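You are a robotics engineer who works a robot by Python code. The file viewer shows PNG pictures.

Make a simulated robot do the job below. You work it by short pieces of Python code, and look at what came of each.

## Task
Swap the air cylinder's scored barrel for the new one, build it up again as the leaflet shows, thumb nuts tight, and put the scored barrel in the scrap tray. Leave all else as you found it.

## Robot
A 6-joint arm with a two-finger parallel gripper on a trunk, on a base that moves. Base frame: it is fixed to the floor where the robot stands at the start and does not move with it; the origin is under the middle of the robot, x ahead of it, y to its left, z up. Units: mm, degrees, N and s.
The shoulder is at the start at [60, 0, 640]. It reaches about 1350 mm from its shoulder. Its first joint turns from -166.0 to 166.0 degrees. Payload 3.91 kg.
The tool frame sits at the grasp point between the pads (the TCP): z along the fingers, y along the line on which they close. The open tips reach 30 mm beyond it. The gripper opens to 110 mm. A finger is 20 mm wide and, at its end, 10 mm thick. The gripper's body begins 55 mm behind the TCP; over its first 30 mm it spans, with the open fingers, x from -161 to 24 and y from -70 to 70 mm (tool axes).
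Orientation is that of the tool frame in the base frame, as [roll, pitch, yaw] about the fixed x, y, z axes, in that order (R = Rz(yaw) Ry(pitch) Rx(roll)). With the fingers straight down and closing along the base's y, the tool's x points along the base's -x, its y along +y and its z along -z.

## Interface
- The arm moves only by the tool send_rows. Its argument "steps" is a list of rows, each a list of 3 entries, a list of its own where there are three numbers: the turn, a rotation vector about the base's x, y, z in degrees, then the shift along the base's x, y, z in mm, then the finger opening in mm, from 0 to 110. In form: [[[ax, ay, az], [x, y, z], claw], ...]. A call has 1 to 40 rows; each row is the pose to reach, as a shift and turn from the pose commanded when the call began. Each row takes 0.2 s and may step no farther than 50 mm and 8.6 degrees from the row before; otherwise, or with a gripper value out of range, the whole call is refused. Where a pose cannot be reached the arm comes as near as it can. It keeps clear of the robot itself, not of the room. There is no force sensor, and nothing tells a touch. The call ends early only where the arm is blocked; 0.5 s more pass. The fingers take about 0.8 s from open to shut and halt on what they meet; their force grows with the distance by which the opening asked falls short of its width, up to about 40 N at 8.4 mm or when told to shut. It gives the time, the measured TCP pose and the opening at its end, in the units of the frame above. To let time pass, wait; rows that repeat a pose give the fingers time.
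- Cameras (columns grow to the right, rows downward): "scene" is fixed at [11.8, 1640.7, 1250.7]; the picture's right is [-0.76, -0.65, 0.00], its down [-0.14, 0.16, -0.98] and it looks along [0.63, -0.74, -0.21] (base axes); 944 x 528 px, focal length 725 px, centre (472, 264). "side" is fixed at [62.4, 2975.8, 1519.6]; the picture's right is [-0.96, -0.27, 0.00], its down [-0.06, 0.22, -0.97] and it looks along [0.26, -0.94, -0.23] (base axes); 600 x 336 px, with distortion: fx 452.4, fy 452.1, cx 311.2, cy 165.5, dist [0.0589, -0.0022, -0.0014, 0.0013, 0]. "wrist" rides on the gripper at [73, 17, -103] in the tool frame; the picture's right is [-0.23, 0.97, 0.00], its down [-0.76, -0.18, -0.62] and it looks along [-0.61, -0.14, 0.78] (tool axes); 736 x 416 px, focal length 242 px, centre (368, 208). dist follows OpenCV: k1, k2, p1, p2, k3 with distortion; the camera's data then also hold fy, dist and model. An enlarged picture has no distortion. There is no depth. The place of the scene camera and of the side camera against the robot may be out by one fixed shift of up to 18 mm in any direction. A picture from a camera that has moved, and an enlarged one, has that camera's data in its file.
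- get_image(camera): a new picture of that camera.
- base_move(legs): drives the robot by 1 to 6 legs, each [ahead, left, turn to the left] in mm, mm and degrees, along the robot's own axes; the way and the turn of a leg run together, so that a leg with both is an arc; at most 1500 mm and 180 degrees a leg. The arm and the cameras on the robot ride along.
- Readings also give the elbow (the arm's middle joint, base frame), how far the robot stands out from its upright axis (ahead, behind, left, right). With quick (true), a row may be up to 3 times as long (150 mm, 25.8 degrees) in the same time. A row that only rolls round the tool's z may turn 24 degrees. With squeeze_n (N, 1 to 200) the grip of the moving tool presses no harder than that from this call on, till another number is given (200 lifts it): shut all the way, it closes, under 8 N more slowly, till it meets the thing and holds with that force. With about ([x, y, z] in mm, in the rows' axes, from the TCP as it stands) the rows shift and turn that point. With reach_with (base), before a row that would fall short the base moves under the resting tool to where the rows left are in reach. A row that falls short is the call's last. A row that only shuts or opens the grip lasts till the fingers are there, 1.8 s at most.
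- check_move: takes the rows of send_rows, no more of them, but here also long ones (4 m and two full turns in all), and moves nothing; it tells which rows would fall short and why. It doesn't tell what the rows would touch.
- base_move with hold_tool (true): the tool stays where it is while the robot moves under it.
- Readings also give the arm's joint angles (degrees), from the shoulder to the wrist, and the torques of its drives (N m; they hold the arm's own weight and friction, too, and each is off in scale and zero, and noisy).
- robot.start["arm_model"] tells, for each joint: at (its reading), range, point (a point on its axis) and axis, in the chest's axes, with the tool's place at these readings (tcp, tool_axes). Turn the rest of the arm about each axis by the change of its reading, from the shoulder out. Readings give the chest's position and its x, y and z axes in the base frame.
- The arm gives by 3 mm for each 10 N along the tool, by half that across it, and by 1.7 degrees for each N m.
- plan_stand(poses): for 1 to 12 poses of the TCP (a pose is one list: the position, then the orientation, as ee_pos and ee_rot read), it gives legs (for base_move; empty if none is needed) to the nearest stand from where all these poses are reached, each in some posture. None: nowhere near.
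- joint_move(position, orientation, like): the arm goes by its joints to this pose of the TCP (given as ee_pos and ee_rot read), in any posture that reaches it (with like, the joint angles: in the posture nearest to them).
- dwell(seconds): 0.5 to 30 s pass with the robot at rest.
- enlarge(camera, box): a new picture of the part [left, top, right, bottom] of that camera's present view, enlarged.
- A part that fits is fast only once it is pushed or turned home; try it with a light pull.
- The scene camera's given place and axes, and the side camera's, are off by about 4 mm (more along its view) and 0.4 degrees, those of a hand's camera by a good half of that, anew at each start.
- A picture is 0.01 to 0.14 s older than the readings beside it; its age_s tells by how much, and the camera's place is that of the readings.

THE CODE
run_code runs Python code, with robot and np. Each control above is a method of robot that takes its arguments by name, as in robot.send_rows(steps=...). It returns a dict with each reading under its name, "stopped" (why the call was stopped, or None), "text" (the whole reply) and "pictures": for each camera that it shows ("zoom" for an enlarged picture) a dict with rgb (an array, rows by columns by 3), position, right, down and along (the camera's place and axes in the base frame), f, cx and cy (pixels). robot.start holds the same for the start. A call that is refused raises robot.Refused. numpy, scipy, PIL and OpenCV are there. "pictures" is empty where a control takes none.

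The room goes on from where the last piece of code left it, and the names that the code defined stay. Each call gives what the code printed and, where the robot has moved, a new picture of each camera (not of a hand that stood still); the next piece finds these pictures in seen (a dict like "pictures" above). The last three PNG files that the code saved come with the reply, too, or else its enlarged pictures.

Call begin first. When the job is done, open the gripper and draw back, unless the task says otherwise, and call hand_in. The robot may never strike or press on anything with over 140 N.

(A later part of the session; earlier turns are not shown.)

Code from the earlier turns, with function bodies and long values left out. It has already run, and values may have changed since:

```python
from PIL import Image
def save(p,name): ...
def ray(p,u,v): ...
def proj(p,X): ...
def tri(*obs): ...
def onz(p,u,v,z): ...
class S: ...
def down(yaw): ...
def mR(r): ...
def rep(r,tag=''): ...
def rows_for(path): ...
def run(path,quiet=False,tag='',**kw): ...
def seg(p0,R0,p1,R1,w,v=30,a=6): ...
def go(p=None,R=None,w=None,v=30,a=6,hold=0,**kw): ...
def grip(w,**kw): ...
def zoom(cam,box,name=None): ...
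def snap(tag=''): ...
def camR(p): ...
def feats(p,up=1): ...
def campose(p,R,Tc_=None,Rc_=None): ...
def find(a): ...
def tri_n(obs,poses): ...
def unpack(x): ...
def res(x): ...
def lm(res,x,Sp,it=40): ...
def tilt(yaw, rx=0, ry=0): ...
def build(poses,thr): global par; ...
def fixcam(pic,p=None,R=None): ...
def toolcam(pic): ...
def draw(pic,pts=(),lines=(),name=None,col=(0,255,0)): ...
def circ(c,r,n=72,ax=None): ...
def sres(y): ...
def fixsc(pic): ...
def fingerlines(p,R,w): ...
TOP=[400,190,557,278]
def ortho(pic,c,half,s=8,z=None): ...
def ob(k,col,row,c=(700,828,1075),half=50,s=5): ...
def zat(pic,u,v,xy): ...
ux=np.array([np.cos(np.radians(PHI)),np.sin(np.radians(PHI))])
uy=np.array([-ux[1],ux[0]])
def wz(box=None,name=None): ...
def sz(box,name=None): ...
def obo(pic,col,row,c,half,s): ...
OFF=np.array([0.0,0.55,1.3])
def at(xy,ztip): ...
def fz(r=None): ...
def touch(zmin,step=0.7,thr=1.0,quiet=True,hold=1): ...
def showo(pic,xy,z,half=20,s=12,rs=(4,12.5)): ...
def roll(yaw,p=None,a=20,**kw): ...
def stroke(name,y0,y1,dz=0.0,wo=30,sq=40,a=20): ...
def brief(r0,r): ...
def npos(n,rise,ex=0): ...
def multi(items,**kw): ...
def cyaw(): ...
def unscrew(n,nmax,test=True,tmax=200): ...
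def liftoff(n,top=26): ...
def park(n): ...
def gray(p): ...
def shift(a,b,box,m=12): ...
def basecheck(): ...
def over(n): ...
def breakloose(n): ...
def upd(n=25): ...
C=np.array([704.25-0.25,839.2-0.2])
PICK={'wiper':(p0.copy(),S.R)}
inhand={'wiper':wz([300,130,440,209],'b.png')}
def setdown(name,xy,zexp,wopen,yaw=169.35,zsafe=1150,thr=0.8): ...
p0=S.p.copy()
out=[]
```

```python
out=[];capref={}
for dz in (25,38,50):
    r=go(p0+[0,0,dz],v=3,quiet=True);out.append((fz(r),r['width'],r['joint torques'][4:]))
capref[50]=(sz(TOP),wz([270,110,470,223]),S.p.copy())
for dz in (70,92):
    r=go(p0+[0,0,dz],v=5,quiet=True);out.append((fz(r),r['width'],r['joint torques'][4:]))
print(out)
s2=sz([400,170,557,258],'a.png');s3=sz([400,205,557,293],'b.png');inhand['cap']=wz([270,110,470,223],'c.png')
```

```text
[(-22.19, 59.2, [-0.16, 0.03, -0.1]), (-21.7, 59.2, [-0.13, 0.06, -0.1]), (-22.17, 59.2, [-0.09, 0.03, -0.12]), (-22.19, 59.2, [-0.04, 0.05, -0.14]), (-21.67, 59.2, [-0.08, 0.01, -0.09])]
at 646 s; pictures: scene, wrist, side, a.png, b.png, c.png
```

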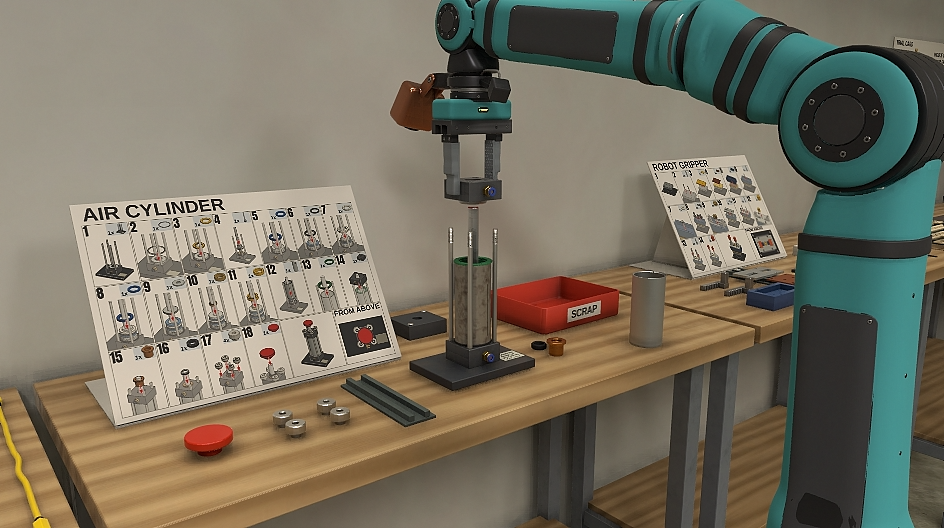

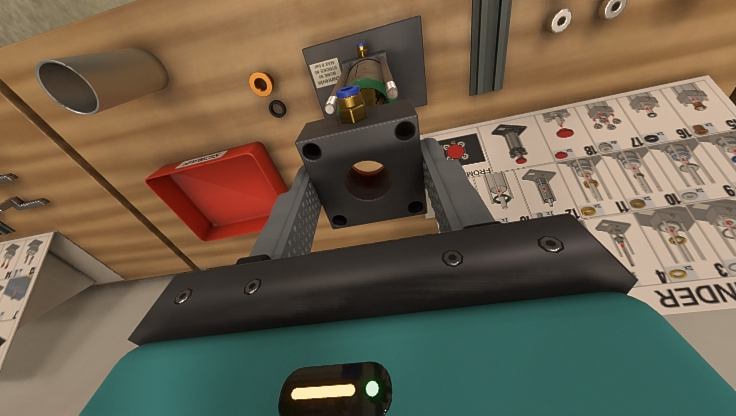

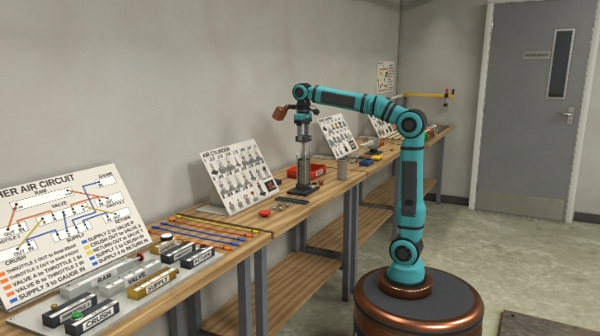

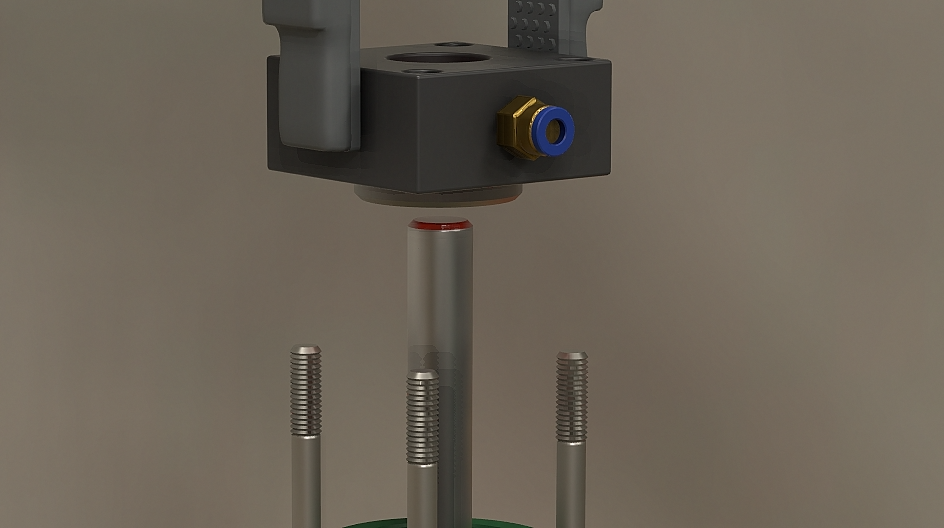

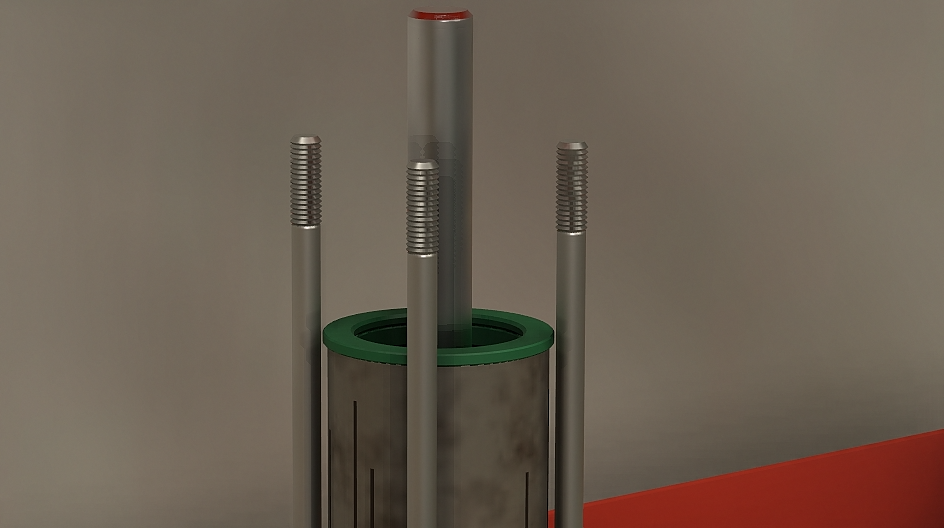

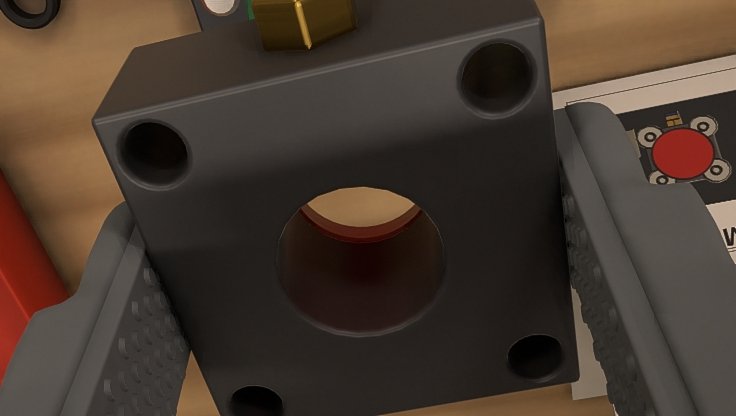

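```python
zb=zat(s2,438,200,C)[0];print(zb,S.p[2]-zb,zat(s2,354,188,C),zat(s2,523,188,C))
for nm,u,v in [('ring top L',323,329),('ring top R',554,331),('ring bot',323,340),('ring bot R',554,343),('inner L',354,329),('inner R',525,330),('barrel L',328,400),('barrel R',549,400),('rod top',440,14)]: print(nm,zat(s3,u,v,C))
ring_ref=s3
print(setdown('cap',(592,706),849+S.p[2]-zb,74,zsafe=1170,thr=1.6))
b=sz([480,290,680,402],'b.png')
```

```text
1106.4 43.24999999999977 (np.float64(1109.3), -20.7) (np.float64(1109.4), 20.8)
ring top L (np.float64(1021.5), -28.7)
ring top R (np.float64(1021.0), 29.0)
ring bot (np.float64(1018.7), -28.7)
ring bot R (np.float64(1018.0), 29.0)
inner L (np.float64(1021.4), -20.9)
inner R (np.float64(1021.2), 21.7)
barrel L (np.float64(1003.3), -27.5)
barrel R (np.float64(1003.4), 27.8)
rod top (np.float64(1100.4), 0.4)
touch [(np.float64(895.5), 897.7, -22.11), (np.float64(894.8), 897.7, -21.53), (np.float64(894.1), 896.9, -21.59), (np.float64(893.4), 895.8, -21.73), (np.float64(892.7), 895.2, -22.05), (np.float64(892.0), 894.5, -21.63), (np.float64(891.3), 894.4, -20.96), (np.float64(890.6), 894.4, -19.48)]
True
at 658 s; pictures: scene, wrist, side, b.png
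```

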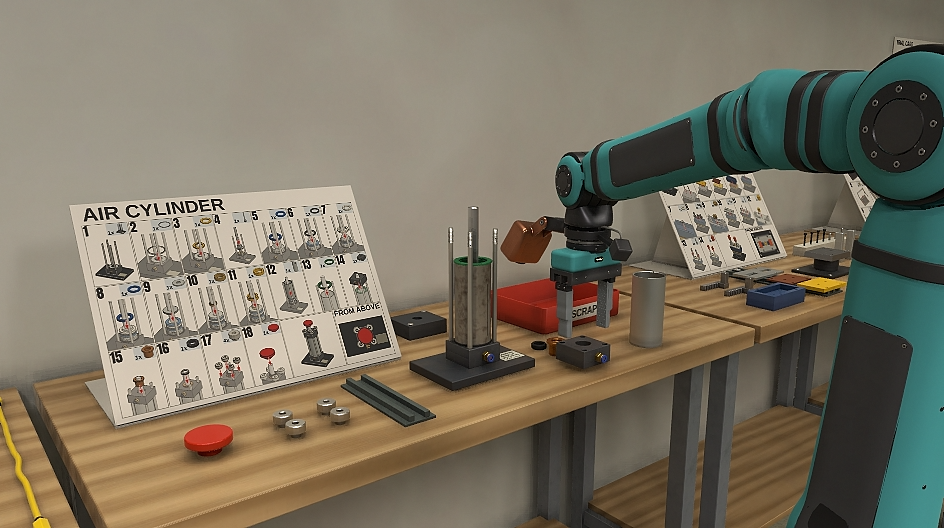

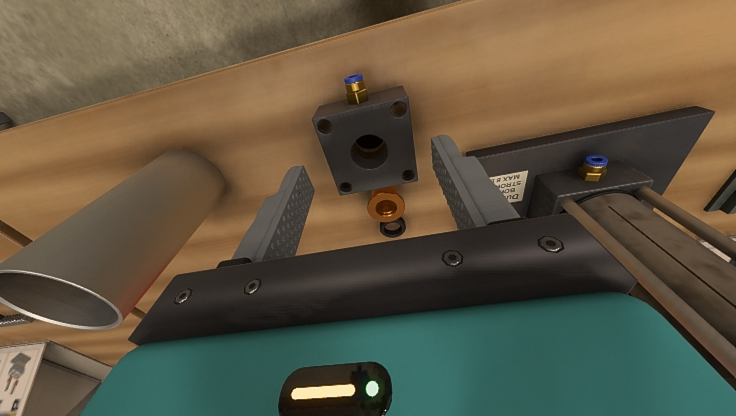

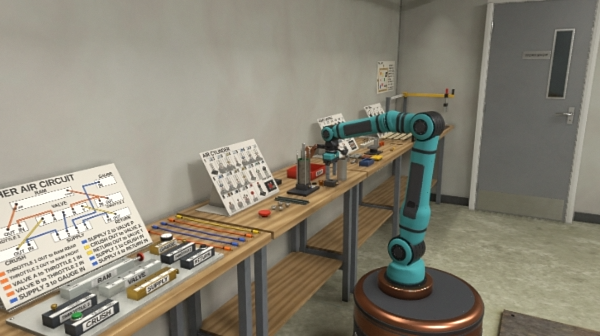

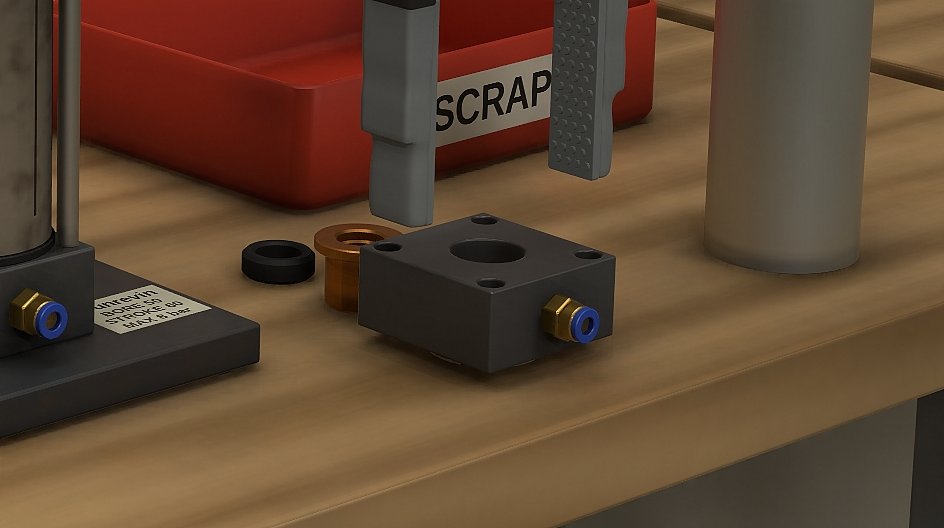

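```python
upd(10)
go([S.p[0],S.p[1],1150],v=45,quiet=True)
go(at(C,1120),169.35,w=68,v=40,quiet=True)
go(at(C,1060),v=15,quiet=True)
go(at(C,1026),v=8,quiet=True)
go(at(C,1019),v=3,quiet=True)
touch(at(C,1012)[2],step=0.5,thr=0.9)
zfloor=S.p[2]
s0=sz([400,200,557,288],'a.png');w0=wz([270,110,470,223],'b.png');rep(S.last)
```

```text
OFF [ 0.5   0.6  -2.45] mean err [ 0.02 -0.48  2.5 ]
touch [(np.float64(1046.0), 1048.9, -21.32), (np.float64(1045.5), 1047.2, -20.88), (np.float64(1045.0), 1047.3, -21.19), (np.float64(1044.5), 1047.5, -20.18)]
 t 667.0 pos [704.7, 839.8, 1047.5] rot [180.0, -0.3, 169.3] w 68.2 err [0.2 0.2 3. ] [ 0.06  0.29 -0.05] j [-6.7, -5.5, 0.0, 98.3, 0.0, 87.2, 1.9] tq [0.89, -20.69, -1.65, -20.18, -0.09, -0.02, -0.11]
at 667 s; pictures: scene, wrist, side, a.png, b.png
```

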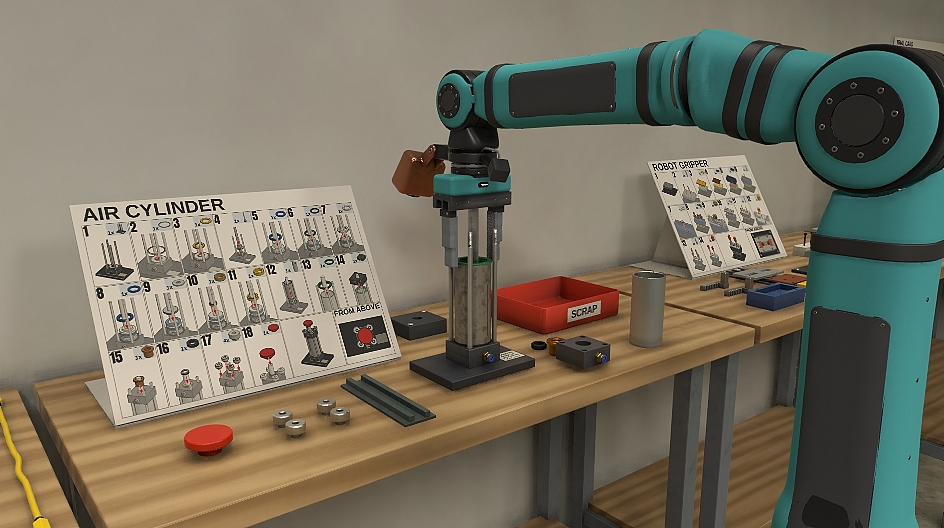

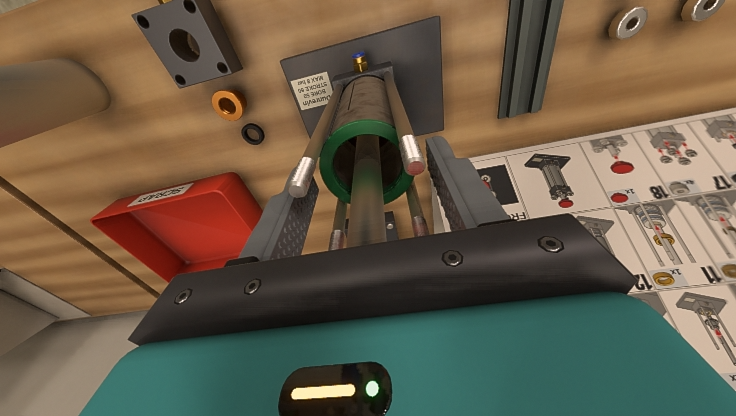

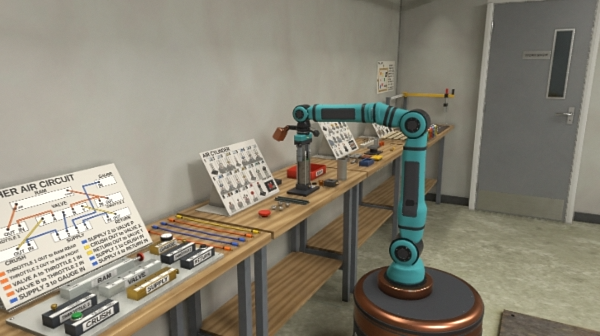

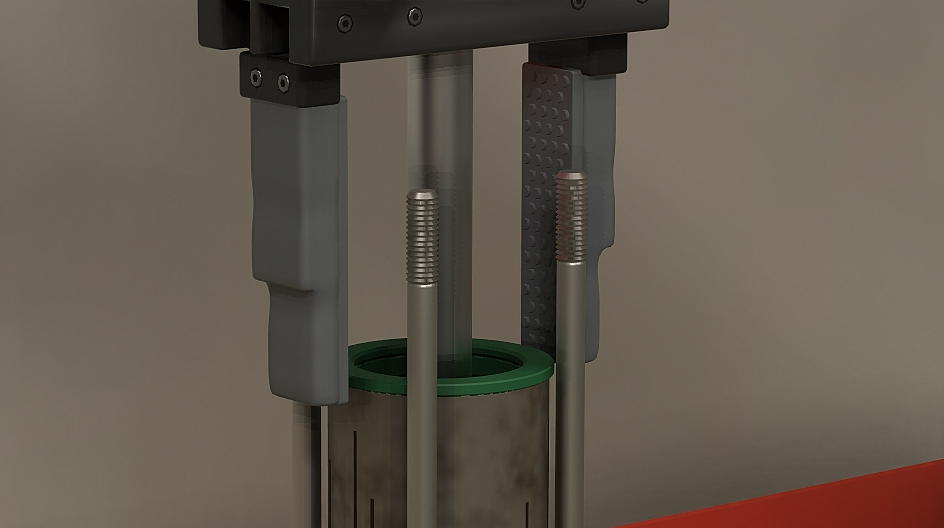

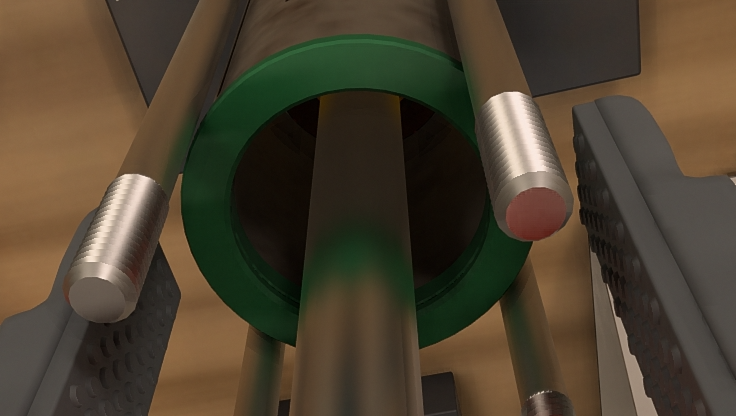

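```python
out=[];ims=[]
for dz in (0.5,1.0,1.5,2.0,2.5,3.0):
    r=go([S.p[0],S.p[1],zfloor-dz],quiet=True,hold=1);out.append((round(S.p[2],1),r['ee_pos'][2],fz(r)))
    if fz(r)>-17.5: break
print(out)
s1=sz([400,200,557,288],'a.png');print(shift(s0,s1,[240,60,345,410],14),shift(s0,s1,[360,345,550,400],8))
```

```text
[(np.float64(1044.0), 1047.5, -20.23), (np.float64(1043.5), 1047.5, -19.38), (np.float64(1043.0), 1047.5, -19.23), (np.float64(1042.5), 1047.4, -18.23), (np.float64(1042.0), 1047.4, -17.83), (np.float64(1041.5), 1047.2, -16.46)]
(-1.02, 1.89, 0.99) (-0.15, 0.0, 0.99)
at 671 s; pictures: scene, wrist, side, a.png
```

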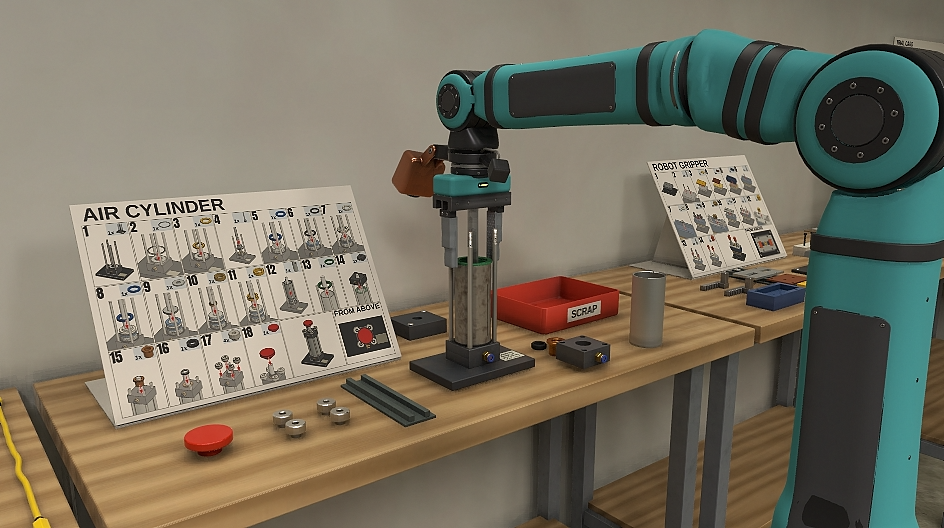

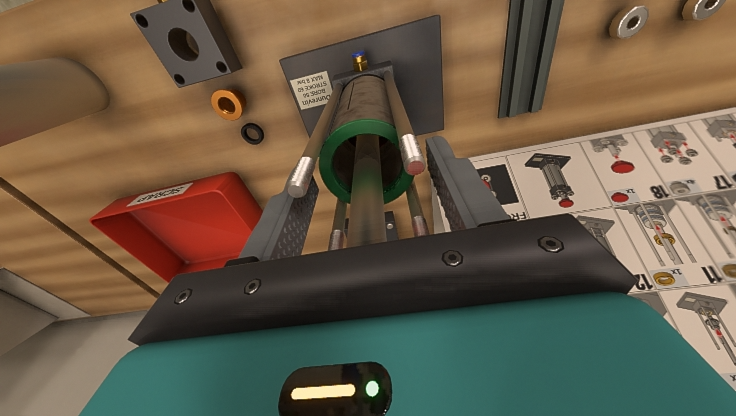

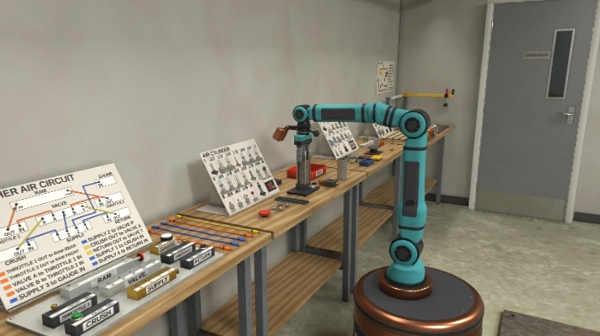

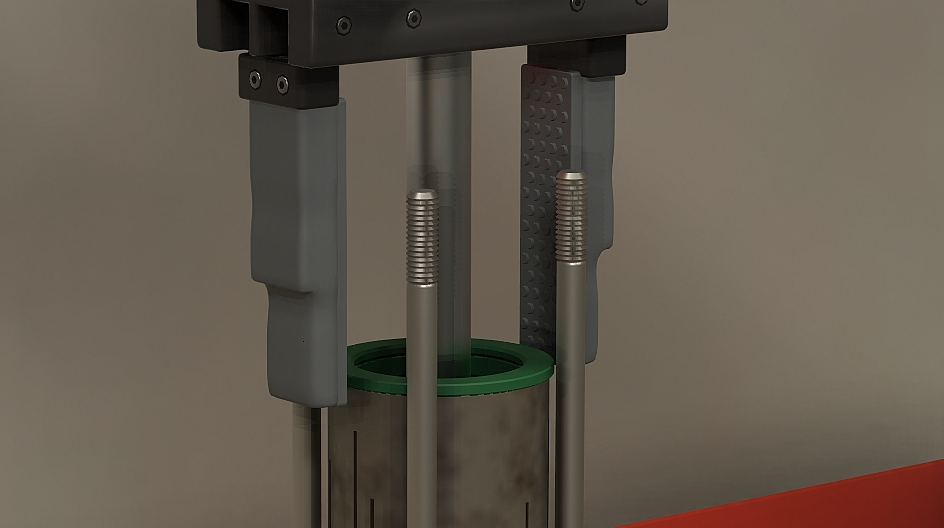

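```python
go([S.p[0],S.p[1],1047],v=2,quiet=True)
go([S.p[0],S.p[1],1045.1],v=1,hold=1)
r=grip(0,squeeze_n=18)
s0=sz([400,200,557,288]);p0=S.p.copy();PICK['ring']=(p0.copy(),S.R,OFF.copy());out=[]
for dz in (1.5,3,5,8,12):
    r=go(p0+[0,0,dz],v=1.5,quiet=True);out.append((fz(r),r['width'],r['joint torques'][4:]))
print(out)
s2=sz([400,200,557,288])
Image.fromarray(np.hstack([s['rgb'][:,220:680] for s in (s0,s2)])).save('a.png')
w0=wz([270,110,470,223],'b.png')
```

```text
t 672.1 pos [703.9, 839.7, 1047.2] rot [180.0, -0.3, 169.3] w 68.2 err [-0.6  0.1  2.1] [ 0.06  0.29 -0.05] j [-6.8, -5.5, 0.0, 98.3, 0.0, 87.3, 1.9] tq [0.9, -21.35, -1.83, -20.63, -0.09, -0.1, -0.14] 
 t 673.4 pos [703.6, 839.5, 1047.1] rot [179.7, -0.1, 169.4] w 56.5 err [-0.9 -0.1  2. ] [0.31 0.04 0.05] j [-6.6, -5.6, 0.0, 98.3, 0.3, 87.2, 1.8] tq [0.92, -20.43, -1.64, -20.46, -0.11, 0.05, -0.08] 
[(-21.13, 56.5, [-0.03, -0.06, -0.09]), (-21.2, 56.5, [-0.04, 0.02, -0.14]), (-21.11, 56.5, [-0.01, -0.12, -0.14]), (-21.42, 56.5, [-0.09, 0.02, -0.11]), (-21.05, 56.5, [-0.08, 0.03, -0.09])]
at 677 s; pictures: scene, wrist, side, a.png, b.png
```

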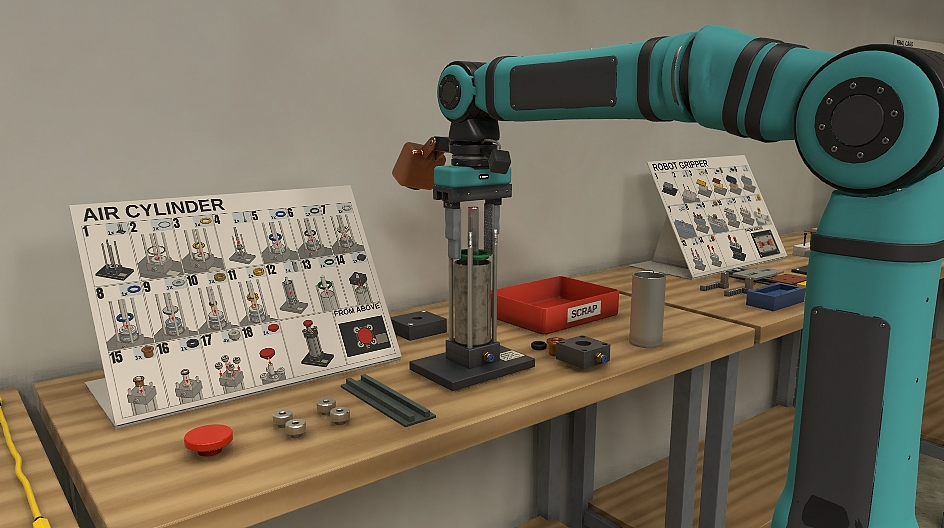

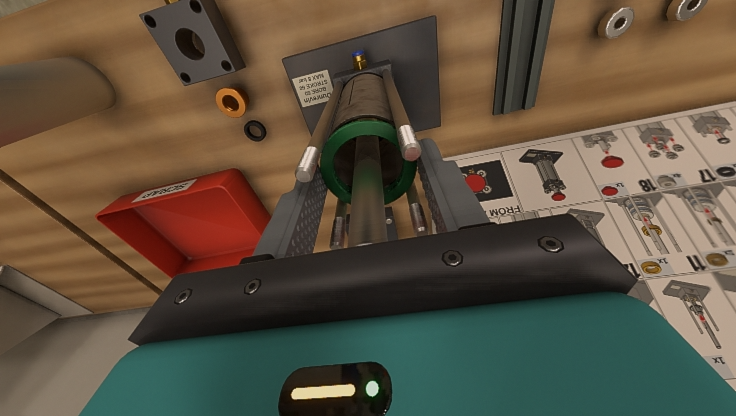

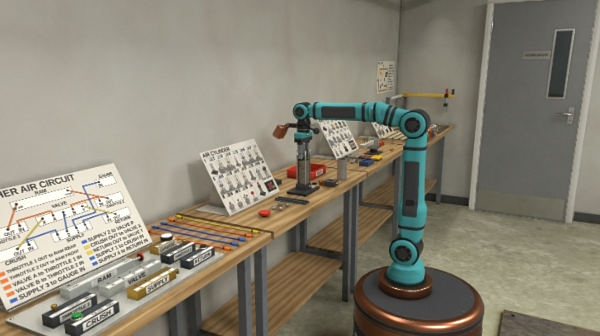

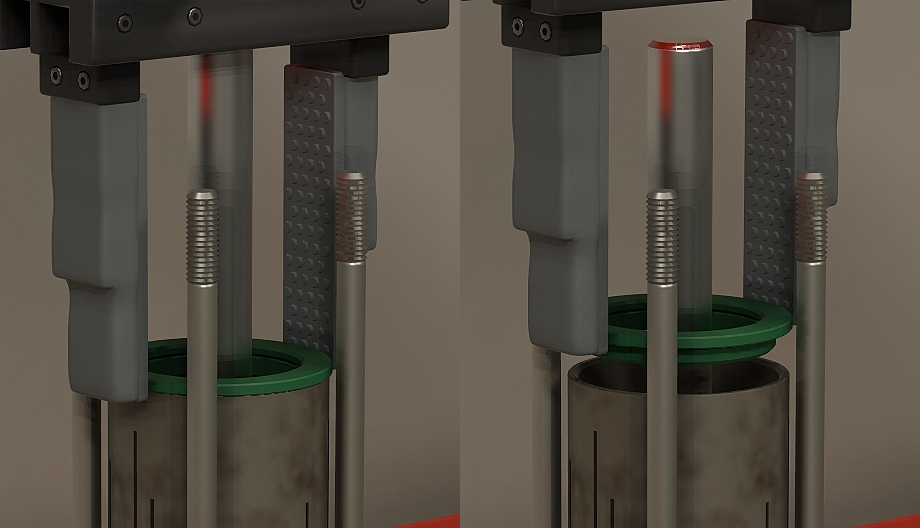

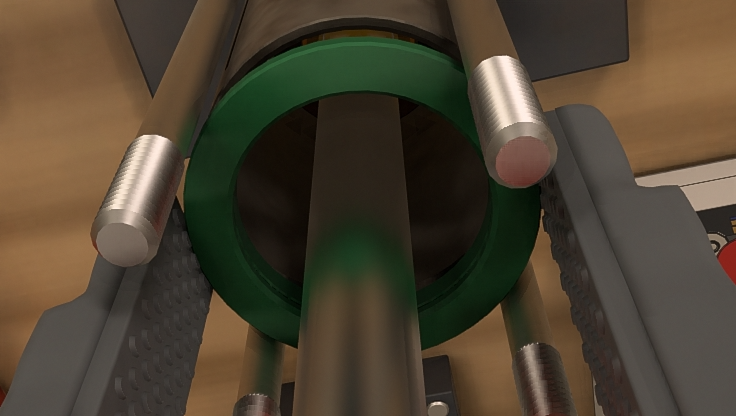

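```python
out=[];ims=[]
for dz in (20,26,30,36,44,52,58):
    r=go(p0+[0,0,dz],v=2,quiet=True);out.append((fz(r),r['width'],r['joint torques'][4:]))
    if dz in (30,58): ims.append(sz([400,200,557,288])['rgb'][:,220:680])
    if fz(r)<-23 or r['width']<54: break
print(out)
Image.fromarray(np.hstack(ims)).save('a.png')
if fz(r)>-23 and r['width']>54:
    go(p0+[0,0,98],v=6);s2=sz([400,170,557,258],'b.png');inhand['ring']=wz([270,110,470,223],'c.png')
```

```text
[(-21.03, 56.5, [-0.15, 0.0, -0.16]), (-21.27, 56.5, [-0.09, -0.09, -0.09]), (-21.07, 56.5, [-0.08, 0.04, -0.12]), (-21.12, 56.5, [-0.15, -0.02, -0.1]), (-21.19, 56.5, [-0.12, 0.03, -0.07]), (-20.8, 56.5, [-0.04, -0.04, -0.08]), (-21.12, 56.5, [-0.03, 0.02, -0.13])]
 t 686.3 pos [704.0, 840.0, 1145.0] rot [-180.0, 0.1, 169.3] w 56.5 err [-0.5  0.4  1.9] [-0.02 -0.1  -0.05] j [-6.8, -4.4, 0.0, 86.8, 0.0, 97.2, 1.9] tq [1.41, -21.94, -1.59, -20.67, -0.05, -0.02, -0.16]
at 686 s; pictures: scene, wrist, side, a.png, b.png, c.png
```

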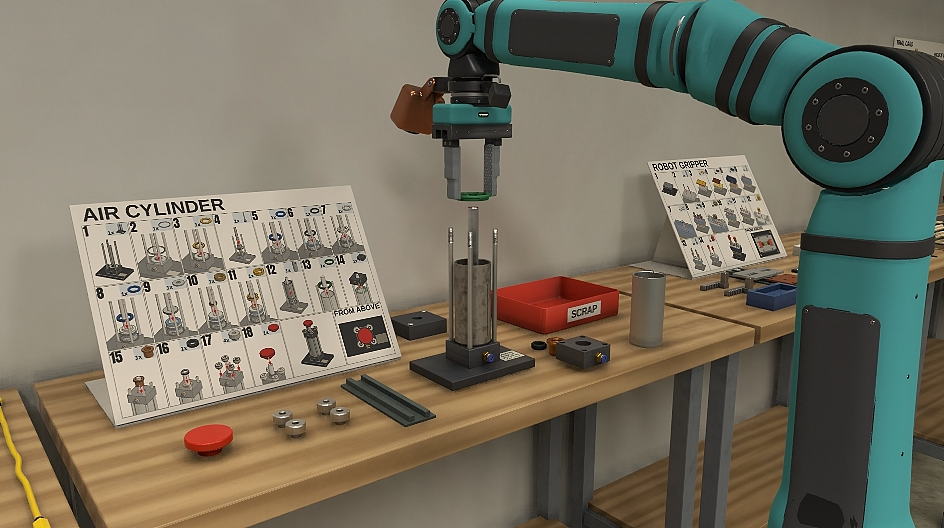

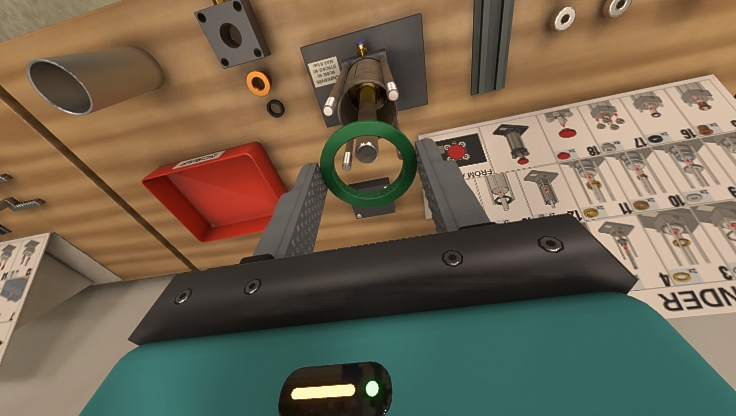

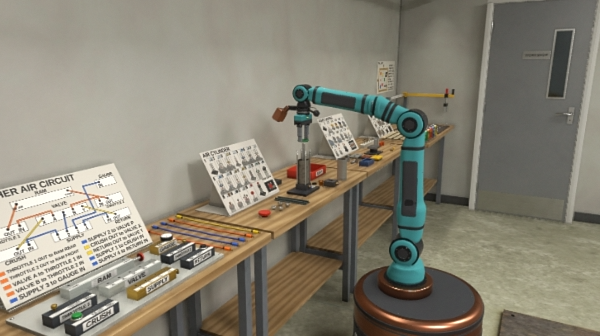

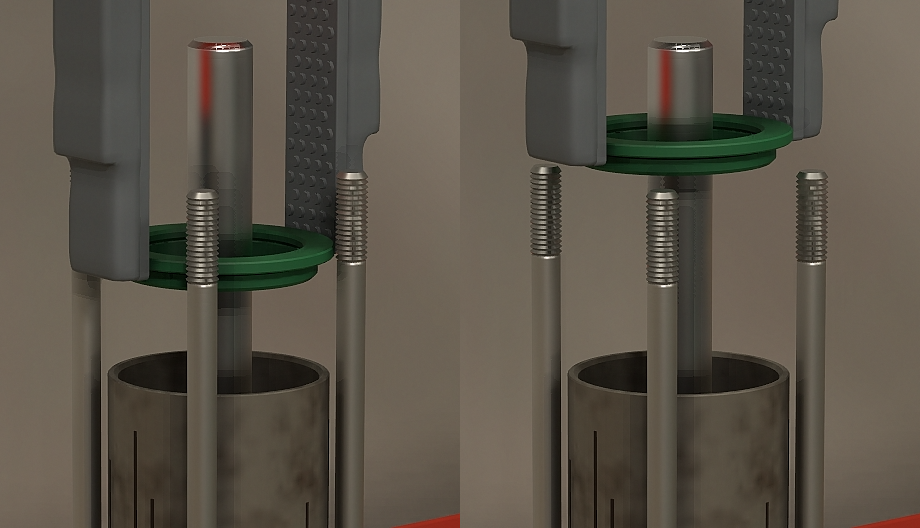

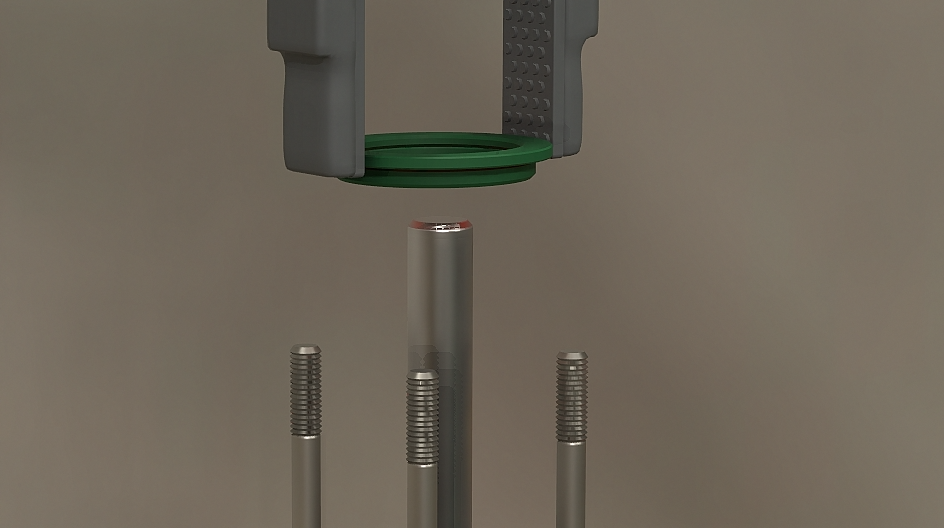

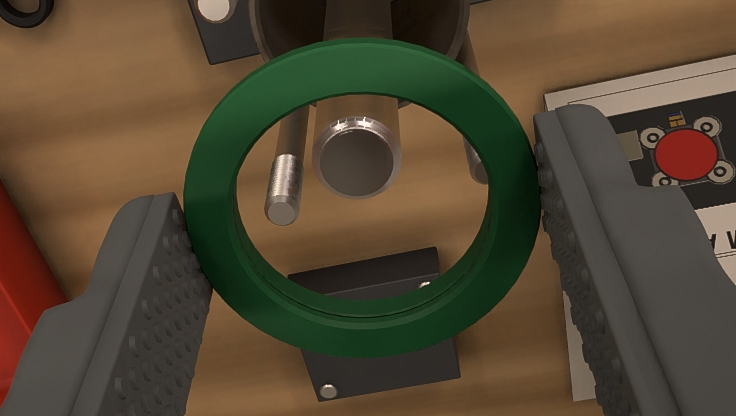

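```python
print(zat(s2,438,180,C))
print(setdown('ring',(655,612),849+34.5-2.4,70,zsafe=1160,thr=0.8))
b=sz([480,290,680,402],'b.png')
go([S.p[0],S.p[1],1000],v=30,quiet=True)
go([S.p[0],S.p[1],1160],v=45,quiet=True)
```

```text
(np.float64(1111.3), -0.1)
touch [(np.float64(884.4), 887.4, -20.47), (np.float64(883.7), 885.9, -20.35), (np.float64(883.0), 885.9, -20.61), (np.float64(882.3), 884.3, -20.23), (np.float64(881.6), 884.2, -20.26), (np.float64(880.9), 883.3, -19.78), (np.float64(880.2), 883.1, -18.93)]
True
at 701 s; pictures: scene, wrist, side, b.png
```

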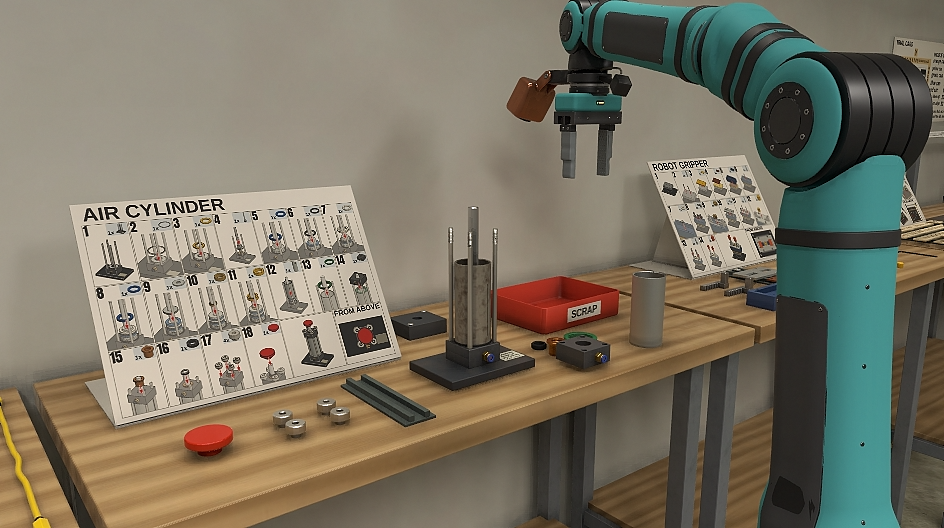

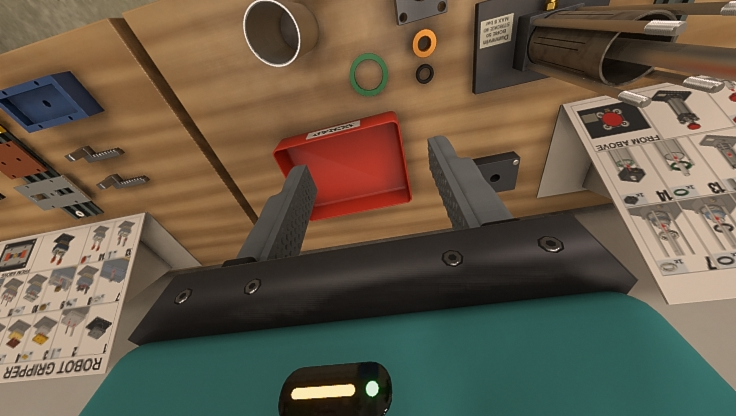

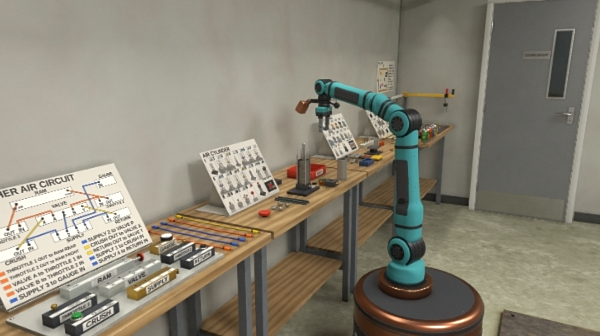

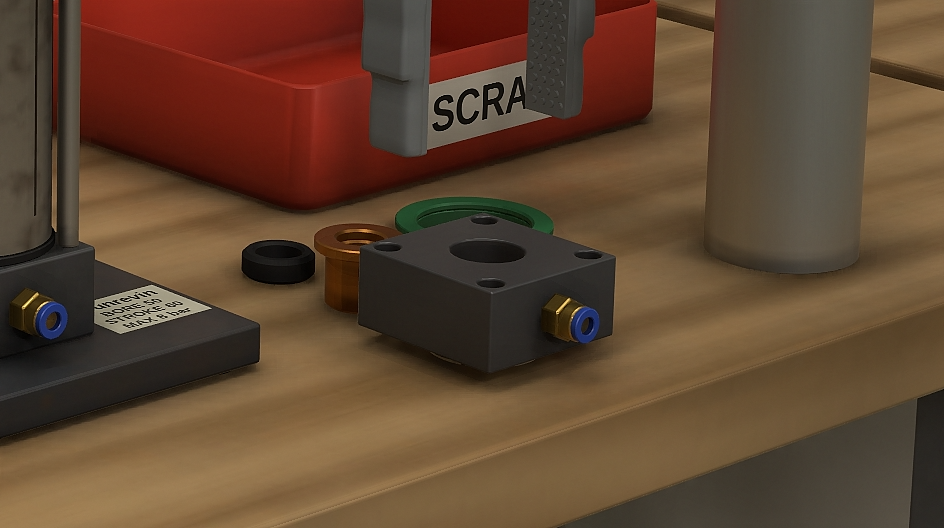

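```python
upd(8)
RL=tilt(79.35,0,25);zl=RL.apply([0,0,1]);print(zl)
def atl(xy,Xt,Zt,R=None):
    R=RL if R is None else R
    return np.r_[np.asarray(xy)-Xt*uy,Zt-0.7]-30*R.apply([0,0,1])+OFF
pa=atl(C,10,1135)
chk=robot.check_move(steps=rows_for([(pa,RL,72),(atl(C,-3,1003),RL,72),(atl(C,-3,1003+225),RL,72)]));print(chk['text'])
go(pa,RL,w=72,v=30,a=7)
go(atl(C,10,1060),v=15,quiet=True)
go(atl(C,8,1020),v=8,hold=1)
s0=sz([380,150,640,296],'a.png');w0=wz([230,60,510,218],'b.png')
```

```text
OFF [ 0.5   0.6  -2.35] mean err [0.15 0.04 2.25]
[ 0.07810368  0.41533843 -0.90630779]
every row is in reach
 t 705.0 pos [698.0, 817.3, 1162.3] rot [-179.7, -25.0, 79.2] w 72.3 err [-2.3 -0.   3.2] [ 0.05  0.27 -0.02] j [4.8, -3.7, 0.0, 86.5, 25.1, 100.9, 84.4] tq [1.16, -22.3, -1.65, -19.93, 0.36, 0.23, -0.13] 
 t 708.3 pos [700.4, 818.2, 1046.2] rot [-179.9, -24.8, 79.3] w 72.3 err [-0.3 -1.1  2.1] [-0.18  0.13 -0.01] j [4.6, -4.9, 0.0, 99.8, 24.4, 89.5, 79.4] tq [0.81, -21.85, -1.63, -20.62, 0.27, 0.12, -0.13]
at 708 s; pictures: scene, wrist, side, a.png, b.png
```

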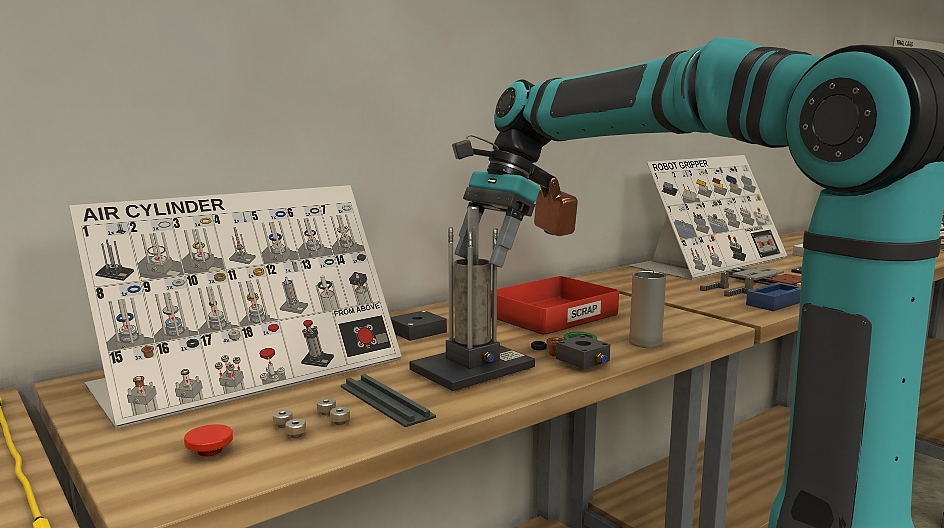

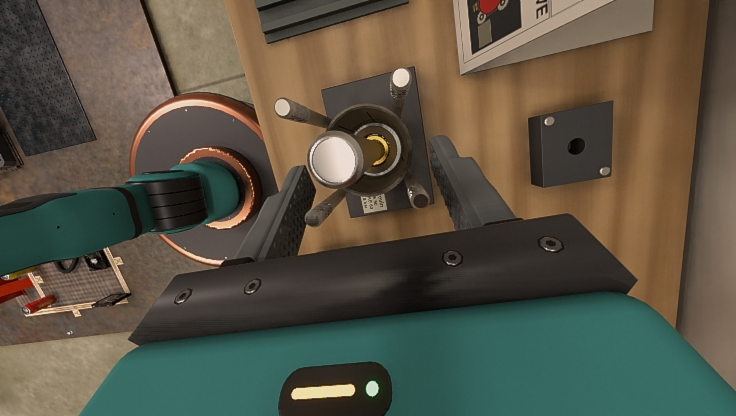

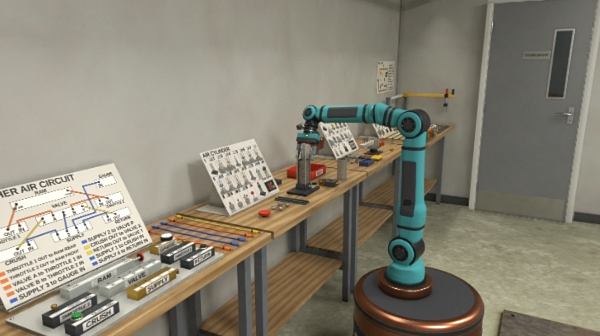

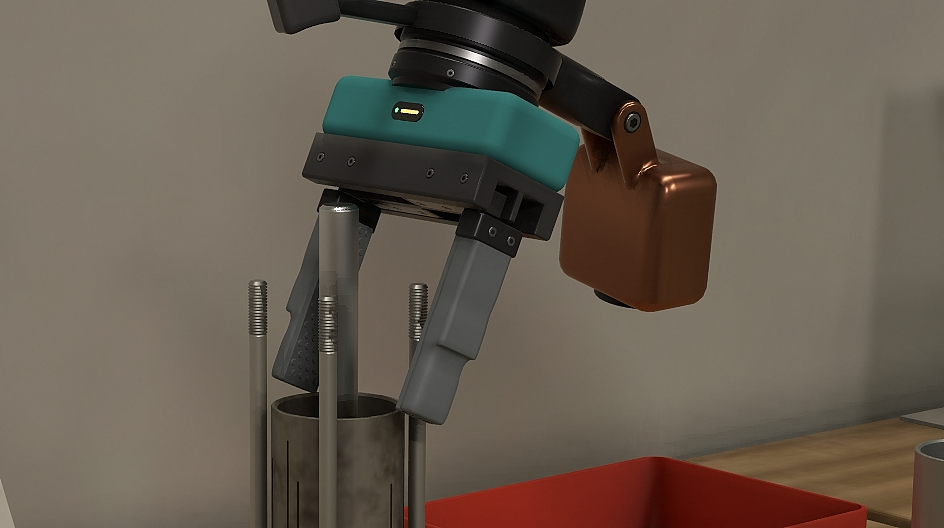

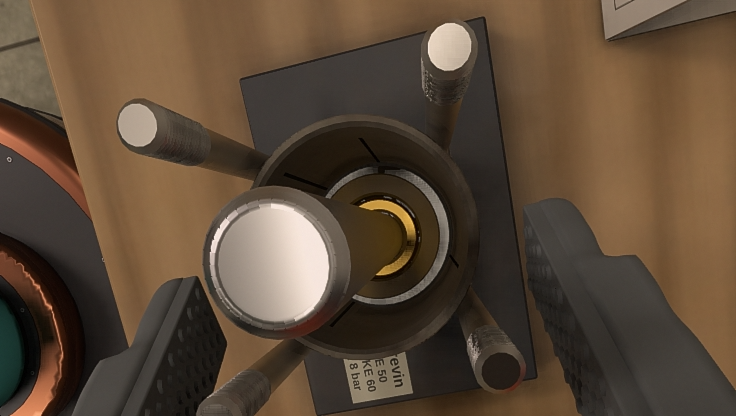

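```python
NUT={'FL':C-23.5*ux+23.5*uy,'FR':C-23.5*ux-23.5*uy,'BL':C+23.5*ux+23.5*uy,'BR':C+23.5*ux-23.5*uy}
print(w0['tp'])
for n,uv in (('FL',(137,124)),('BL',(450,46)),('BR',(500,370))):
    q=onz(w0,*uv,1068.0)[:2]-NUT[n];print(n,round(q@ux,2),round(q@uy,2))
q=onz(w0,272,262,1100)[:2]-C;print('rod',q@ux,q@uy)
tip=w0['tp']+w0['tR'].apply([0,0,30]);print('tip',(tip[:2]-C)@ux,(tip[:2]-C)@uy,tip[2])
go(atl(C,6,1003),v=4,hold=1)
go(atl(C,-2,1003),v=1.5,hold=1)
s0=sz([400,200,557,288],'a.png');w0=wz([230,60,510,218],'b.png')
```

```text
[ 700.08380341  818.10869157 1046.47853404]
FL -0.72 0.84
BL 0.86 0.62
BR 0.5 -0.78
rod -0.4913872235296657 -0.09240452668460773
tip -0.004523243669565997 -8.657657334369965 1019.2516755184291
 t 709.8 pos [700.7, 821.7, 1029.4] rot [-179.9, -24.8, 79.3] w 72.3 err [-0.3  0.5  2.3] [-0.18  0.13 -0.01] j [4.3, -4.9, 0.0, 101.6, 24.5, 87.7, 78.9] tq [0.29, -21.61, -1.57, -20.71, 0.28, 0.1, -0.09] 
 t 711.4 pos [701.2, 828.5, 1028.2] rot [-179.9, -24.8, 79.3] w 72.3 err [-1.3 -0.6  1.1] [-0.18  0.13 -0.01] j [3.4, -5.0, 0.0, 101.6, 24.5, 87.4, 79.7] tq [0.47, -21.71, -1.55, -20.55, 0.4, 0.13, -0.09]
at 711 s; pictures: scene, wrist, side, a.png, b.png
```

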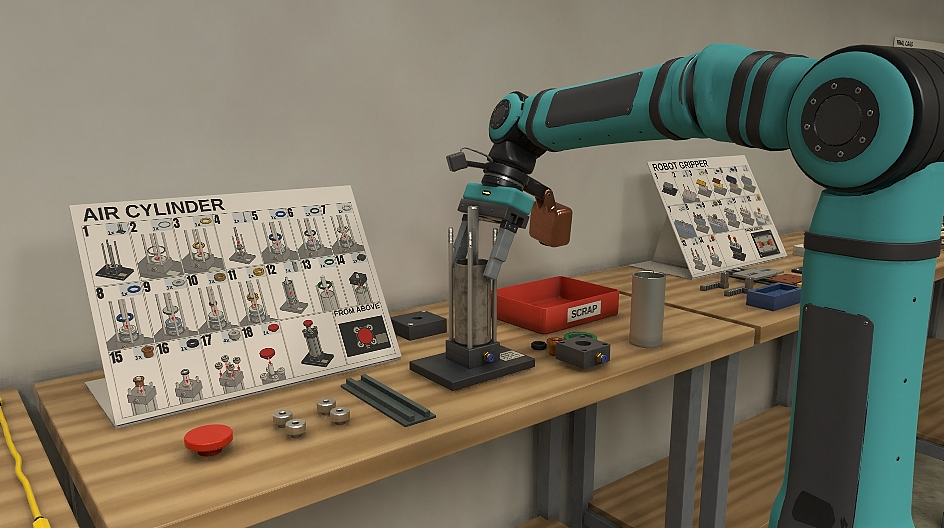

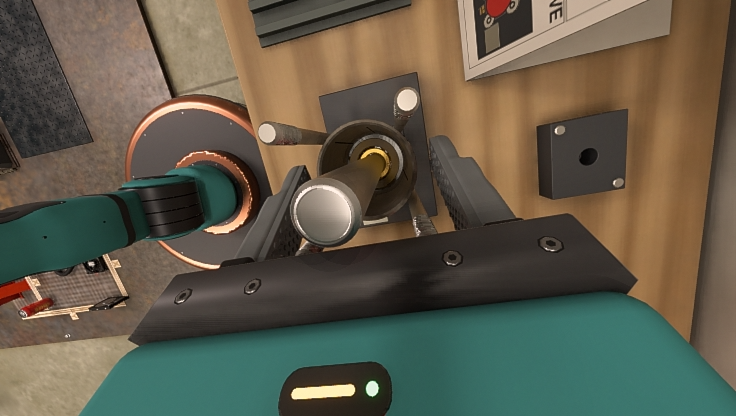

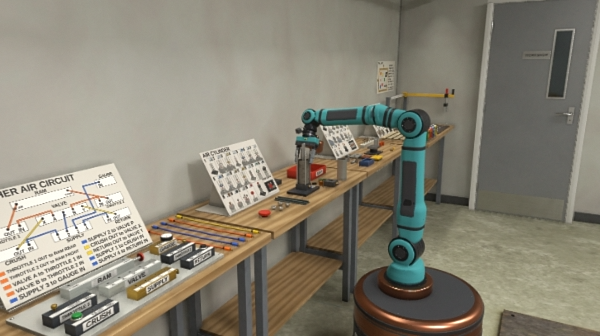

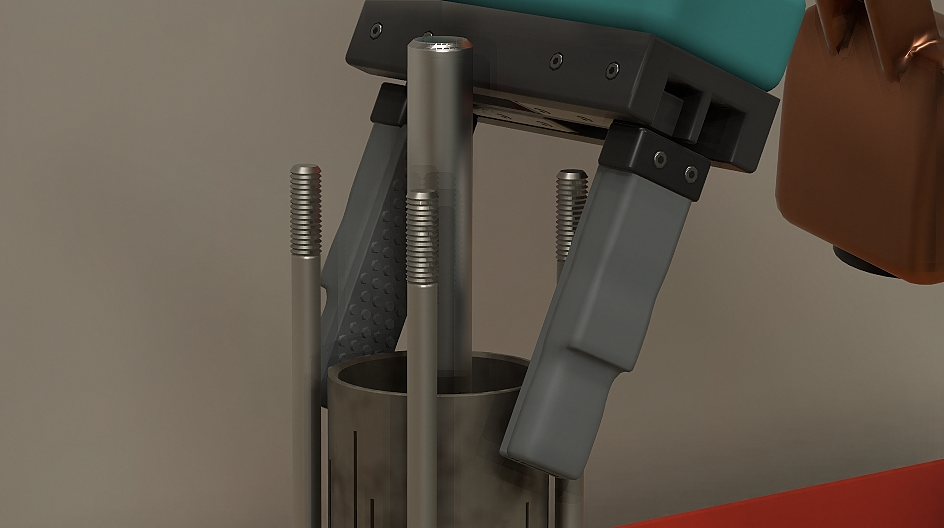

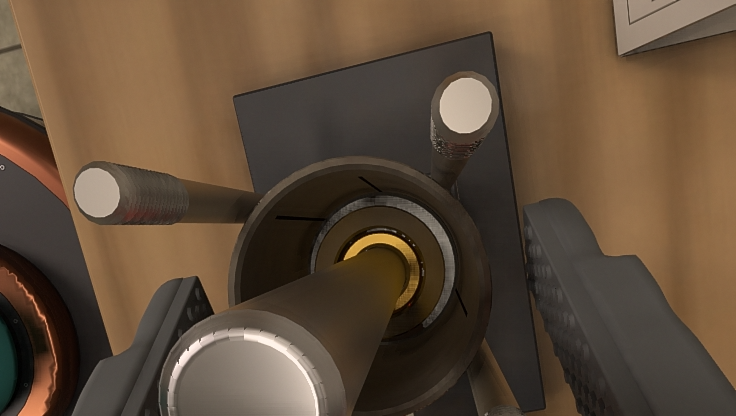

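```python
grip(60,quiet=True)
r=grip(0,squeeze_n=9);r=go(hold=3)
p0=S.p.copy();PICK['barrel']=(p0.copy(),S.R,OFF.copy());out=[]
s0=sz([380,200,640,400])
for dz in (1,2,3,4.5,6,8):
    r=go(p0+[0,0,dz],v=1,quiet=True);out.append((dz,r['ee_pos'][2],fz(r),r['width'],r['joint torques'][4:]))
    if fz(r)<-27: break
print(*out,sep='\n')
s1=sz([400,200,557,288],'a.png');b=basecheck();save(b,'b.png')
```

```text
t 713.3 pos [703.5, 828.2, 1030.3] rot [179.9, -25.1, 79.4] w 55.0 err [ 1.  -0.9  3.2] [ 0.08 -0.11  0.01] j [3.7, -5.0, 0.0, 101.6, 25.0, 87.5, 79.3] tq [1.43, -21.51, -1.5, -20.19, 0.18, 0.21, -0.09] 
 t 714.2 pos [703.5, 828.4, 1030.4] rot [180.0, -25.2, 79.3] w 54.9 err [ 1.  -0.7  3.3] [ 0.2  -0.04 -0.05] j [3.6, -5.0, 0.0, 101.6, 24.9, 87.4, 79.5] tq [0.21, -20.51, -1.82, -20.79, 0.44, 0.12, -0.09] 
(1, 1030.6, -21.86, 54.9, [0.42, 0.27, -0.12])
(2, 1030.6, -21.94, 54.9, [0.46, 0.27, -0.14])
(3, 1031.7, -21.98, 54.9, [0.44, 0.3, -0.06])
(4.5, 1034.0, -21.73, 54.9, [0.4, 0.28, -0.07])
(6, 1035.1, -22.12, 54.9, [0.53, 0.1, -0.07])
(8, 1037.0, -21.76, 54.9, [0.4, 0.26, -0.09])
base shift px [(0.91, 0.27, 0.99), (1.9, 0.14, 0.98), (0.75, -0.24, 0.97), (0.68, -0.07, 0.95), (1.26, 0.19, 0.96)]
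at 718 s; pictures: scene, wrist, side, a.png, b.png
```

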